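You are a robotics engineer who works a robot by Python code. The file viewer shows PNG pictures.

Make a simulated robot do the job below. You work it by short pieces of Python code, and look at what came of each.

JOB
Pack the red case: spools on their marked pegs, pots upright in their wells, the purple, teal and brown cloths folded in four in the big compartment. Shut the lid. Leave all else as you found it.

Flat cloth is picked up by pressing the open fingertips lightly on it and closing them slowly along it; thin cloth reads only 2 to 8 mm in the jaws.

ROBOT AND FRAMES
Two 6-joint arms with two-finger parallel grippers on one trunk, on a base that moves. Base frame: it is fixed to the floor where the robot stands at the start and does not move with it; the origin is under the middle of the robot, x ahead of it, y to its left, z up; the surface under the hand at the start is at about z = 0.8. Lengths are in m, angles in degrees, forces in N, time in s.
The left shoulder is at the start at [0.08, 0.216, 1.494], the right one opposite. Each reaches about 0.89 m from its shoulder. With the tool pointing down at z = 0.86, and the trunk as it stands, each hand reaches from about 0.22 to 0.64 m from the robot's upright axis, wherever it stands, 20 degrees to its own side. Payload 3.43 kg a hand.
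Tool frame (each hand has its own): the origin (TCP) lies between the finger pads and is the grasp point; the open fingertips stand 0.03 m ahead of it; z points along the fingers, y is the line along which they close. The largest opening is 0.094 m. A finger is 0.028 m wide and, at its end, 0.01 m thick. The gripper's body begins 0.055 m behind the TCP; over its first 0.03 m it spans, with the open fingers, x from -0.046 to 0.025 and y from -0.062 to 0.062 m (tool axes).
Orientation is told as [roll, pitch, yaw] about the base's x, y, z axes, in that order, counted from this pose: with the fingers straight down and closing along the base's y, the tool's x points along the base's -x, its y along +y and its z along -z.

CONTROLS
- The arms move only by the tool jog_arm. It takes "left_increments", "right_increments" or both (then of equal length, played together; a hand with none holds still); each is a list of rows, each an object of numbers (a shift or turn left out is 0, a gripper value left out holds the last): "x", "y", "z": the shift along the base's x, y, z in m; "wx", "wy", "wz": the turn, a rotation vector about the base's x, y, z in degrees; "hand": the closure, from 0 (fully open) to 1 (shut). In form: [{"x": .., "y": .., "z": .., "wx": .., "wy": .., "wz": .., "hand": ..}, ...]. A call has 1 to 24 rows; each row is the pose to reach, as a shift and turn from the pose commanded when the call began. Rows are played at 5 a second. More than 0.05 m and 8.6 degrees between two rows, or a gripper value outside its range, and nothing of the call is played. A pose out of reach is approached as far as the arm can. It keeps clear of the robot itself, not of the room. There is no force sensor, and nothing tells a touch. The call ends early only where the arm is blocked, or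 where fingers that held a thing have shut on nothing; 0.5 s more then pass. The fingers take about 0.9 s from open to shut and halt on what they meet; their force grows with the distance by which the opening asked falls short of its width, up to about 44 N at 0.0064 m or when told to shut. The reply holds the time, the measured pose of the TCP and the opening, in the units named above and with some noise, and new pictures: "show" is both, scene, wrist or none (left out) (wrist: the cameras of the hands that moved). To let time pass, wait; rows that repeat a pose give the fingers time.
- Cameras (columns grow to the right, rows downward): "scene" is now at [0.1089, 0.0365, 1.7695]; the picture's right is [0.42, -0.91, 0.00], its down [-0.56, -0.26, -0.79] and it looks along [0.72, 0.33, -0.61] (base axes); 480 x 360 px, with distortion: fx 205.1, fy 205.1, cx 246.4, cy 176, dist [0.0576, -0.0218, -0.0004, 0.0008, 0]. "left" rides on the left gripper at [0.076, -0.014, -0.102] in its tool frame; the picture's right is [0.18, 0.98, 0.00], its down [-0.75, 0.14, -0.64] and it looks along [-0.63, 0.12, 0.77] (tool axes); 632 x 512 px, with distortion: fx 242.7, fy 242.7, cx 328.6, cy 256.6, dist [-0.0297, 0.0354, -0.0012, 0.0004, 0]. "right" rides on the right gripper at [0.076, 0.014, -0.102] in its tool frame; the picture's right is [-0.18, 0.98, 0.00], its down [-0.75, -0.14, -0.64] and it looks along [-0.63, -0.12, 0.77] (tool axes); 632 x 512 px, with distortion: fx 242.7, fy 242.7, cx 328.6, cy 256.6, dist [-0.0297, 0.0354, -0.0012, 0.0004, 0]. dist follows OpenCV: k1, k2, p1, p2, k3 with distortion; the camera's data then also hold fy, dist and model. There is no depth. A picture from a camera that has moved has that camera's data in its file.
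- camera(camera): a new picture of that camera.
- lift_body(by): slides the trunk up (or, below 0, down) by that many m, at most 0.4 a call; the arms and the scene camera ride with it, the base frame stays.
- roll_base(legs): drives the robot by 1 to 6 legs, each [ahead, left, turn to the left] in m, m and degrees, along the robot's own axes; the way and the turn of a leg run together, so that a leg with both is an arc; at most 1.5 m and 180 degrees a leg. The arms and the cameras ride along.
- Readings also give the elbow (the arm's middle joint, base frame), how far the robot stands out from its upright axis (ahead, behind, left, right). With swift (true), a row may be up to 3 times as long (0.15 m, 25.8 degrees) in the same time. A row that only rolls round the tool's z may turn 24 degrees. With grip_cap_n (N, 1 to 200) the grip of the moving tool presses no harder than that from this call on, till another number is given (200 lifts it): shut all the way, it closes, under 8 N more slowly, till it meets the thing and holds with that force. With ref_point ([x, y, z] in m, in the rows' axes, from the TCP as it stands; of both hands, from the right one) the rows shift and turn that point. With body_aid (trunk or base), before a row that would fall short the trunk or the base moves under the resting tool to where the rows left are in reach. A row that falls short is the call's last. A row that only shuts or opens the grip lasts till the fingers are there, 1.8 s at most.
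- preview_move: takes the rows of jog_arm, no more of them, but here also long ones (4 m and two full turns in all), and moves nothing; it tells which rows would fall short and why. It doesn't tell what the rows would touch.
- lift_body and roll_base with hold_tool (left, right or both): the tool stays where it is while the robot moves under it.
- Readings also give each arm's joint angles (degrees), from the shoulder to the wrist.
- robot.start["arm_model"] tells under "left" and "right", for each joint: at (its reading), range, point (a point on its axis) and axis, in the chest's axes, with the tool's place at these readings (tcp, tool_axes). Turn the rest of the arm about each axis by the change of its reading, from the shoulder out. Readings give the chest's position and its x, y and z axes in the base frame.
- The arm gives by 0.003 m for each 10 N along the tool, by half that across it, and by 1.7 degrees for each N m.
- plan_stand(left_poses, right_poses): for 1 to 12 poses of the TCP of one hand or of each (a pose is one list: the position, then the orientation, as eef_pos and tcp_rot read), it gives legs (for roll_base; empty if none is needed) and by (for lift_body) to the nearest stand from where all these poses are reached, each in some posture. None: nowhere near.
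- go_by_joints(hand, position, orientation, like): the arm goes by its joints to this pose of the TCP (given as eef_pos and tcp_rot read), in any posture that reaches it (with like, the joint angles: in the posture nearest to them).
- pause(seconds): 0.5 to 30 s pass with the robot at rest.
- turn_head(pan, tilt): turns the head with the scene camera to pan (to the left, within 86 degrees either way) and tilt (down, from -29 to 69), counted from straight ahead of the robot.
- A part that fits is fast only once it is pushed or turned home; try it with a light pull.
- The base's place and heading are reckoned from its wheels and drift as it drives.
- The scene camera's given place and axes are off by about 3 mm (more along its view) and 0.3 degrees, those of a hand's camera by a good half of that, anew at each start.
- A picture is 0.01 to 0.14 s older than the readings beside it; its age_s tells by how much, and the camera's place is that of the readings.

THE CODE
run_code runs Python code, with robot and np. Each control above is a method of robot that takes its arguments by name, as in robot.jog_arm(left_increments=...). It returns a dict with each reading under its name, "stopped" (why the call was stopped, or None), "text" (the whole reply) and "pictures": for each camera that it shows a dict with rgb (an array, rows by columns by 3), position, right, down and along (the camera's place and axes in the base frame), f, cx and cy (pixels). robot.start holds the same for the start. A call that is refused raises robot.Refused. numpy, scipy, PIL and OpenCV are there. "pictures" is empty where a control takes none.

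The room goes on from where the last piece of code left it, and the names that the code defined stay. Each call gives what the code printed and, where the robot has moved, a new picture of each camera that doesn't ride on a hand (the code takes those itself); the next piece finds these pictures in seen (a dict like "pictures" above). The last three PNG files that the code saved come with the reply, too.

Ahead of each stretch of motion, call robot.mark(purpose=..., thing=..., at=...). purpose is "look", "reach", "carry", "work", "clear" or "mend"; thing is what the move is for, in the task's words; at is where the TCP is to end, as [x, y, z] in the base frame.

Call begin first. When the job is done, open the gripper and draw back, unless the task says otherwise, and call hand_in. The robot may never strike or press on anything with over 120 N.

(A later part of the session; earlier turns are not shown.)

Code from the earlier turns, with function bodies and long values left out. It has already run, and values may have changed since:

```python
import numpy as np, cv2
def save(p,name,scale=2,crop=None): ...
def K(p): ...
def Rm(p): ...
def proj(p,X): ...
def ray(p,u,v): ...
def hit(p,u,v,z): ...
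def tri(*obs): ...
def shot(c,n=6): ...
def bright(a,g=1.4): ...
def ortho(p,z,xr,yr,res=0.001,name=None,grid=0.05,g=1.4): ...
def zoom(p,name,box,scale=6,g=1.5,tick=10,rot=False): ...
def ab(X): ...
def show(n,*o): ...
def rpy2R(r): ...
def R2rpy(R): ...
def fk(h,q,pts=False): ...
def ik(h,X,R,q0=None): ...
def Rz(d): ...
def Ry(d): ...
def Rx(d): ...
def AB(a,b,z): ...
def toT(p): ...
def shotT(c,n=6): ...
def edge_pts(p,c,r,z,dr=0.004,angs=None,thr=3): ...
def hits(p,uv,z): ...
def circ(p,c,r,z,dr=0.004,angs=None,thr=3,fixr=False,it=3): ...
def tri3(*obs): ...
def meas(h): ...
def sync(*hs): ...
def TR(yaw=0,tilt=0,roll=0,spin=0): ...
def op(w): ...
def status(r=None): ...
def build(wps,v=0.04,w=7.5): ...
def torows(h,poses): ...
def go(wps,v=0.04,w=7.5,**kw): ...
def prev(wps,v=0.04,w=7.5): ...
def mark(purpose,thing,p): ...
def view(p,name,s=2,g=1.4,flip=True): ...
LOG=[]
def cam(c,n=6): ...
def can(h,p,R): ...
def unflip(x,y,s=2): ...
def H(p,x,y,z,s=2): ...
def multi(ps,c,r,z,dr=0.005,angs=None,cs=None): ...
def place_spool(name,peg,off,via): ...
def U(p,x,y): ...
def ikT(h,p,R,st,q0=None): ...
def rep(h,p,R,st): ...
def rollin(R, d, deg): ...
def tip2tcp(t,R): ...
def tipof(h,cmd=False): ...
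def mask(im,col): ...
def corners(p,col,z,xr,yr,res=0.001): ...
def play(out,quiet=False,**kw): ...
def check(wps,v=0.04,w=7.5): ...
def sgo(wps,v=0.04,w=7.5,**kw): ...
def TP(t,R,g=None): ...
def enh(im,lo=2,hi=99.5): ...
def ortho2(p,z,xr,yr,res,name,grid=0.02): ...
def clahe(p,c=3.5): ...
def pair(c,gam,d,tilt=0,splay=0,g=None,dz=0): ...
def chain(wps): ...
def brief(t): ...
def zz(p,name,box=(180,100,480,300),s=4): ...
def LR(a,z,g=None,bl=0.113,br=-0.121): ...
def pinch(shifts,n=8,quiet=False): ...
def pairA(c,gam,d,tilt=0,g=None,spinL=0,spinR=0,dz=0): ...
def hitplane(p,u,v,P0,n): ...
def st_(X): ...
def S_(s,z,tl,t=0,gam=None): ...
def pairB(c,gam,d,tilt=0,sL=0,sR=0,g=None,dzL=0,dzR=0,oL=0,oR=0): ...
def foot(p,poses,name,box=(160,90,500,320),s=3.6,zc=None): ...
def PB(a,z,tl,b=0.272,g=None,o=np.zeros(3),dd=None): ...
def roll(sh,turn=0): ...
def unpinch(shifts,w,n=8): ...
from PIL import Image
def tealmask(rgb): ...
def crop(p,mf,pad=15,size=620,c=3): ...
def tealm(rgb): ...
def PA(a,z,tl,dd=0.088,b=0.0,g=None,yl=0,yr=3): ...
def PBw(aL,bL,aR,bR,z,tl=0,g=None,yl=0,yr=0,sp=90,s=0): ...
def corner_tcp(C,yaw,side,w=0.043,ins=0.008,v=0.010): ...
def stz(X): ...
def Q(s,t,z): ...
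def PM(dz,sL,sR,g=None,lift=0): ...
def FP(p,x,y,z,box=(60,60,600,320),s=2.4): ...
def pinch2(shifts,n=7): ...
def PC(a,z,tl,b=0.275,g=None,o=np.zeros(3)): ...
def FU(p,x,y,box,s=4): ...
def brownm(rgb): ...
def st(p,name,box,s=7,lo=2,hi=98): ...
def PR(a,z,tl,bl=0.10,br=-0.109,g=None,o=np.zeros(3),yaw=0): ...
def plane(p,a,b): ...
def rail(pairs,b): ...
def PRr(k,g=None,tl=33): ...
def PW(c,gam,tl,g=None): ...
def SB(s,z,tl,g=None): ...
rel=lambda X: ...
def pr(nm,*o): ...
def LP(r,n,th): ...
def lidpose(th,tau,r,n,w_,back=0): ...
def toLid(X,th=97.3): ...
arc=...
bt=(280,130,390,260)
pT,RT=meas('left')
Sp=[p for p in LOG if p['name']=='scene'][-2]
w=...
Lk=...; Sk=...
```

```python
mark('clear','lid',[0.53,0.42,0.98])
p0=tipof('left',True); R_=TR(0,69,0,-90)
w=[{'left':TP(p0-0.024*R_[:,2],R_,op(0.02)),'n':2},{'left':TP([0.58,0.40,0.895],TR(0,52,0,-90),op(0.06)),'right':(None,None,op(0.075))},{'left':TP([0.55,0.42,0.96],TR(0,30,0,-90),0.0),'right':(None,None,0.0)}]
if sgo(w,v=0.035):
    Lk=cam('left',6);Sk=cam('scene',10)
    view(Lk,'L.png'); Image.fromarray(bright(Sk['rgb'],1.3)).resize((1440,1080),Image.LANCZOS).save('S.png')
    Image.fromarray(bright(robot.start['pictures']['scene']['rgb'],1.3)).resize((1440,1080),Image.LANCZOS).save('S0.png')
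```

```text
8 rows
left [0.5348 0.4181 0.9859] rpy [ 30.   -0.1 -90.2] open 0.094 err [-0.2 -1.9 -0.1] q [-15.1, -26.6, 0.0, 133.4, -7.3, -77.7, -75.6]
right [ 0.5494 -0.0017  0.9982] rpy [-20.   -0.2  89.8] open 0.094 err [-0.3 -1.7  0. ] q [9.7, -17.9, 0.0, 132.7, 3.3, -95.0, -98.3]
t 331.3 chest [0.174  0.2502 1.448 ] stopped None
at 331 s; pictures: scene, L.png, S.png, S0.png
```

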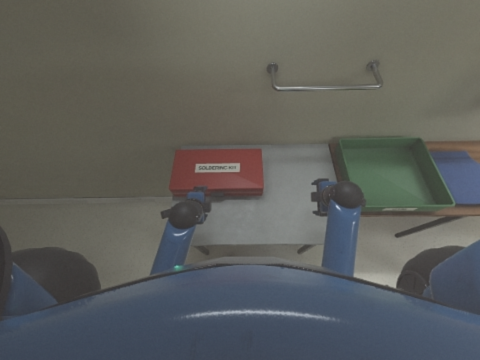

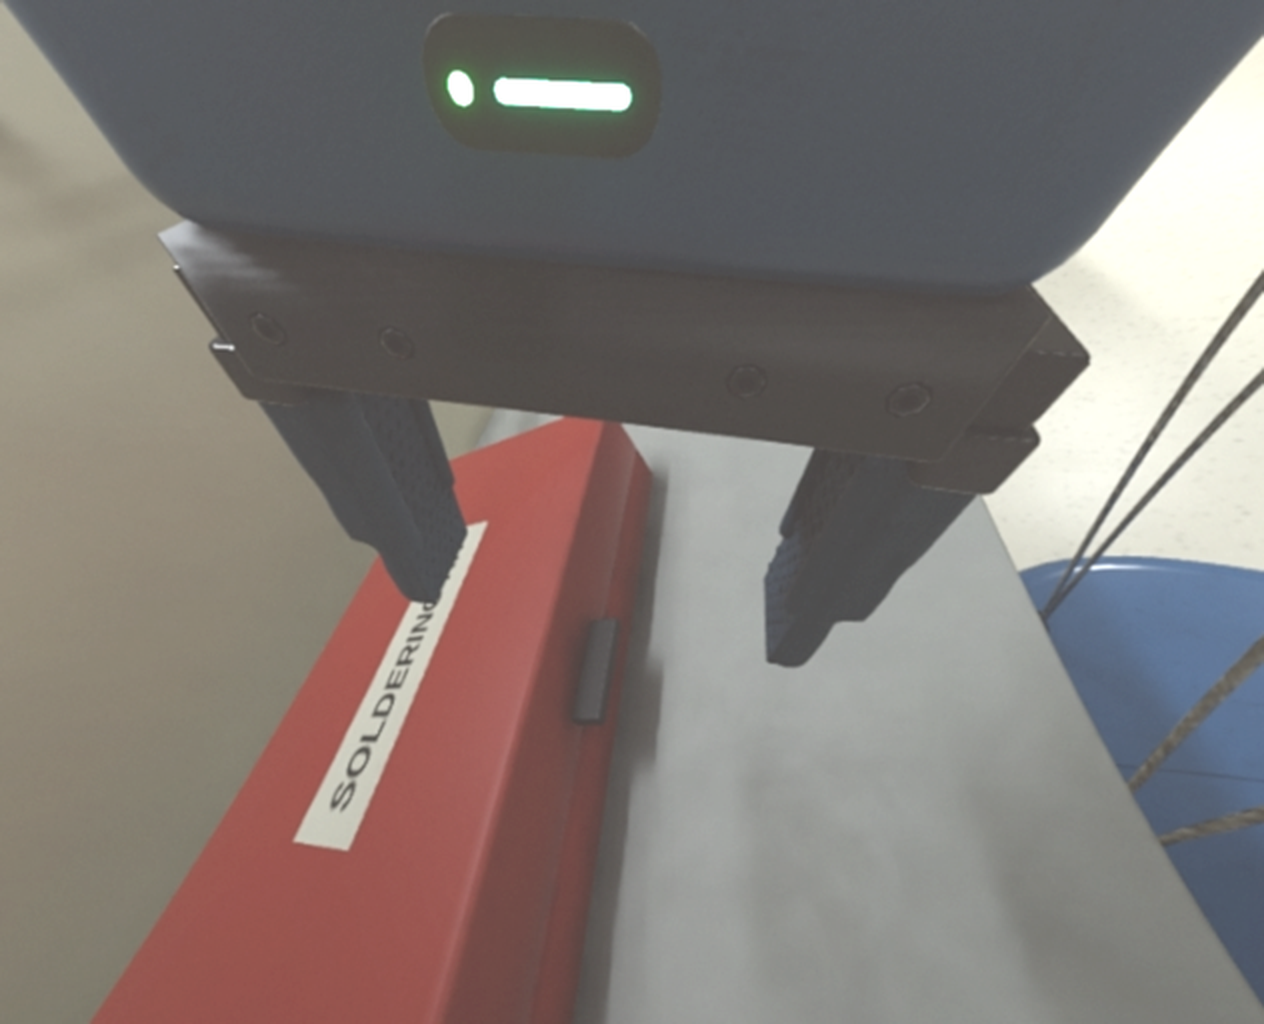

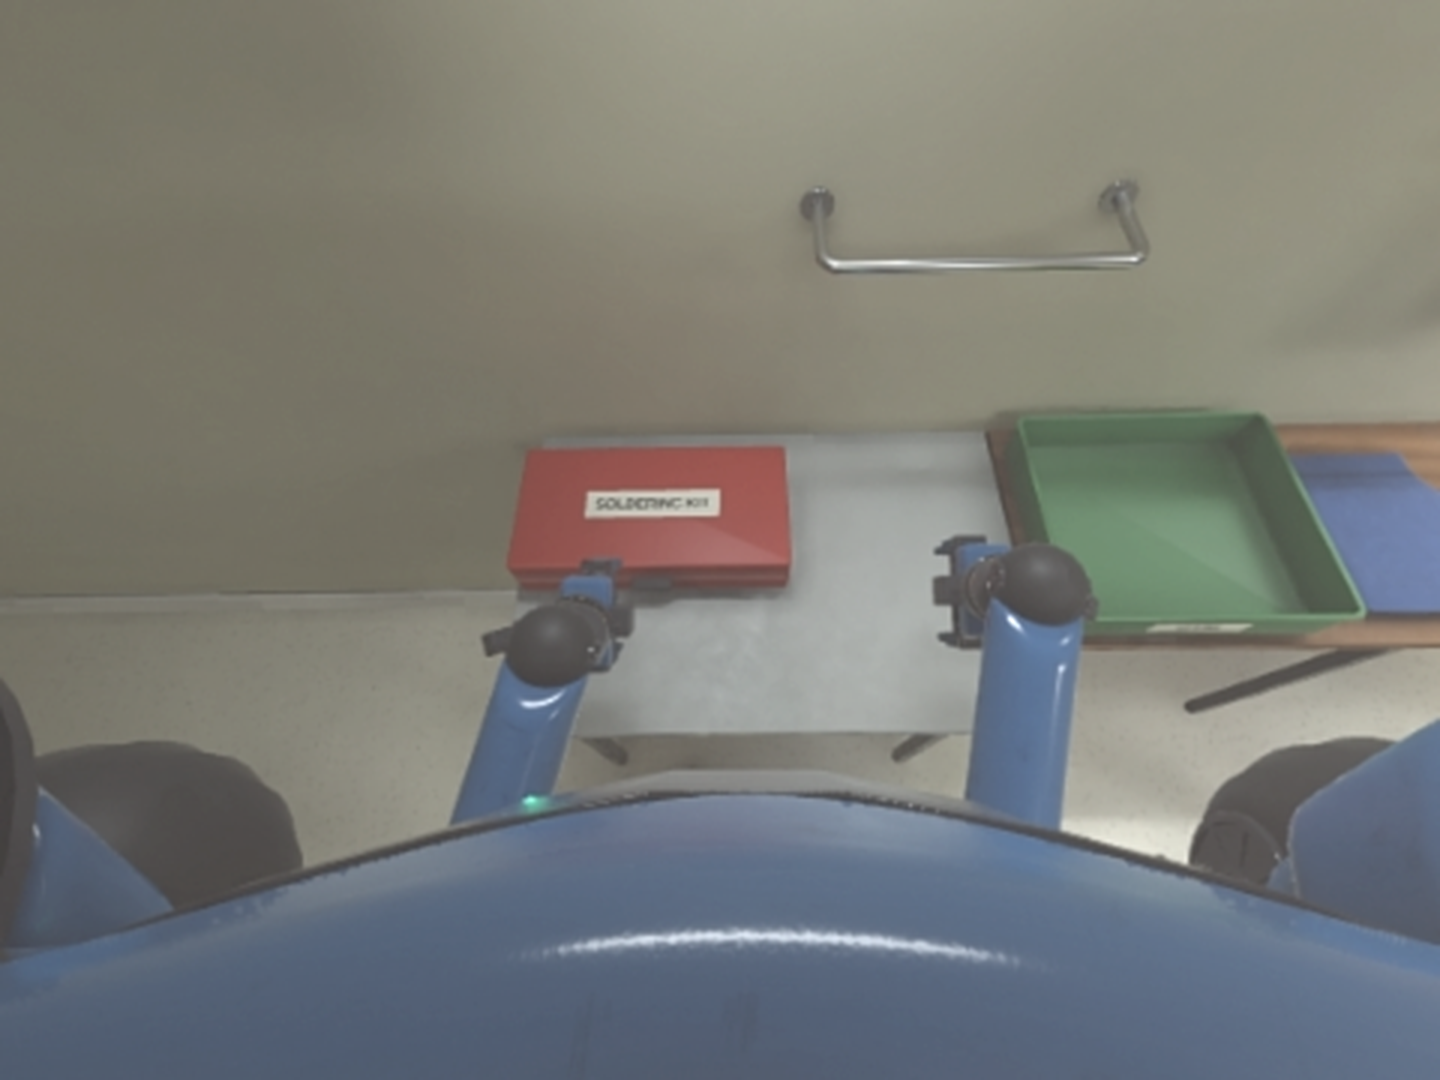

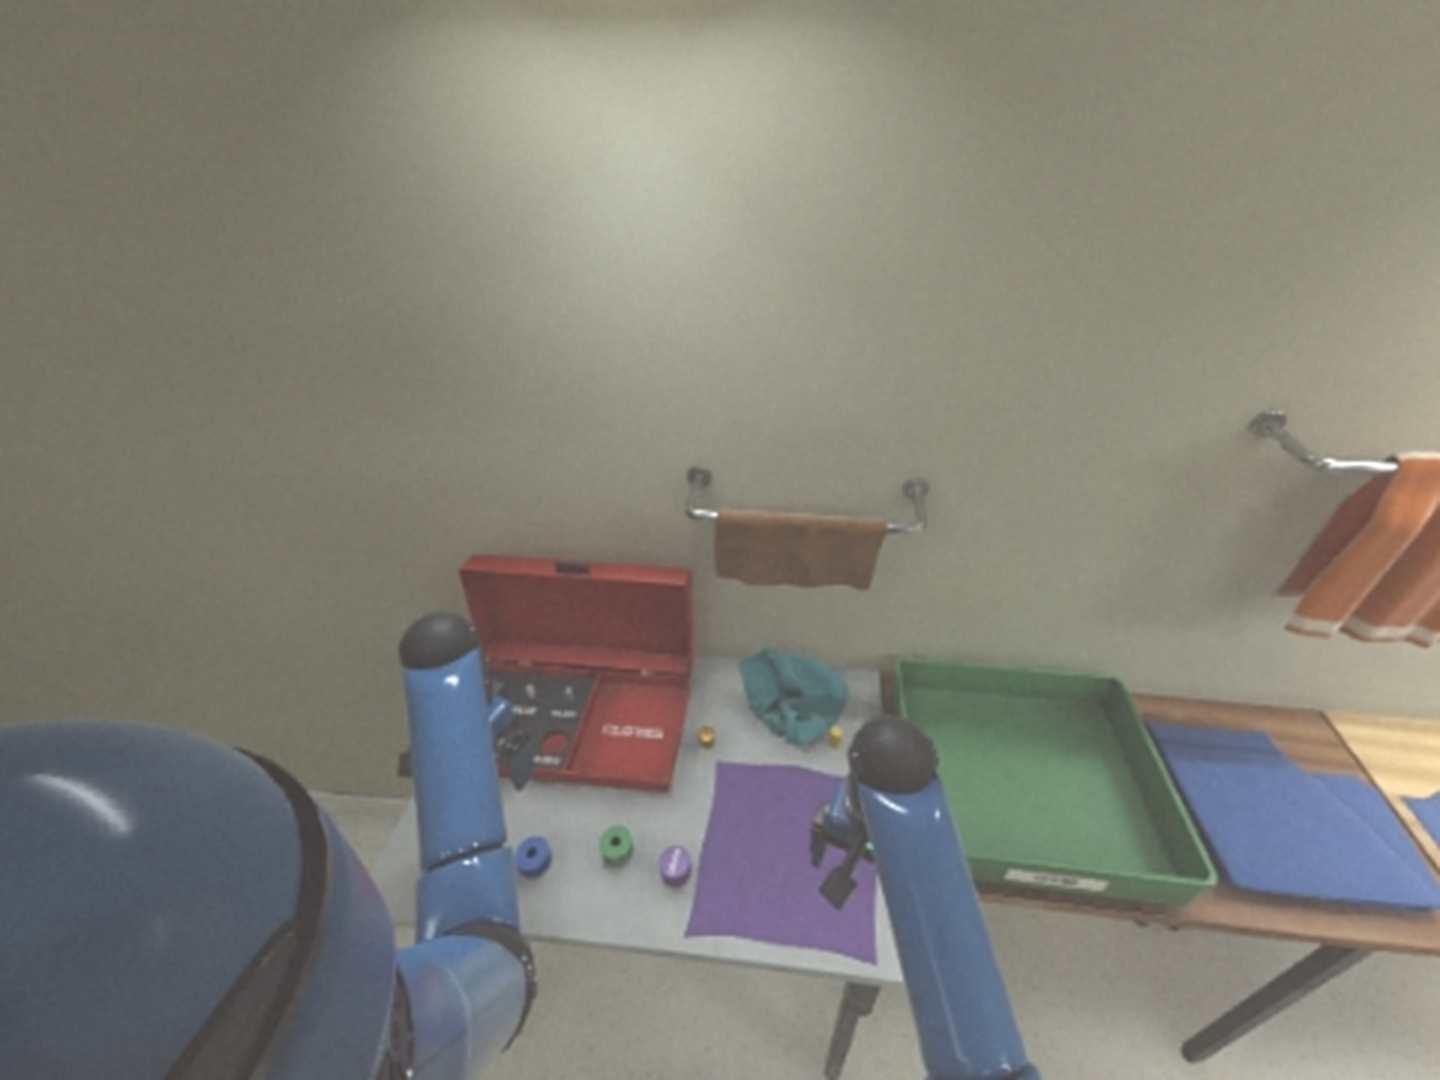

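Request:
hand_in()

```text
Handed in.
```

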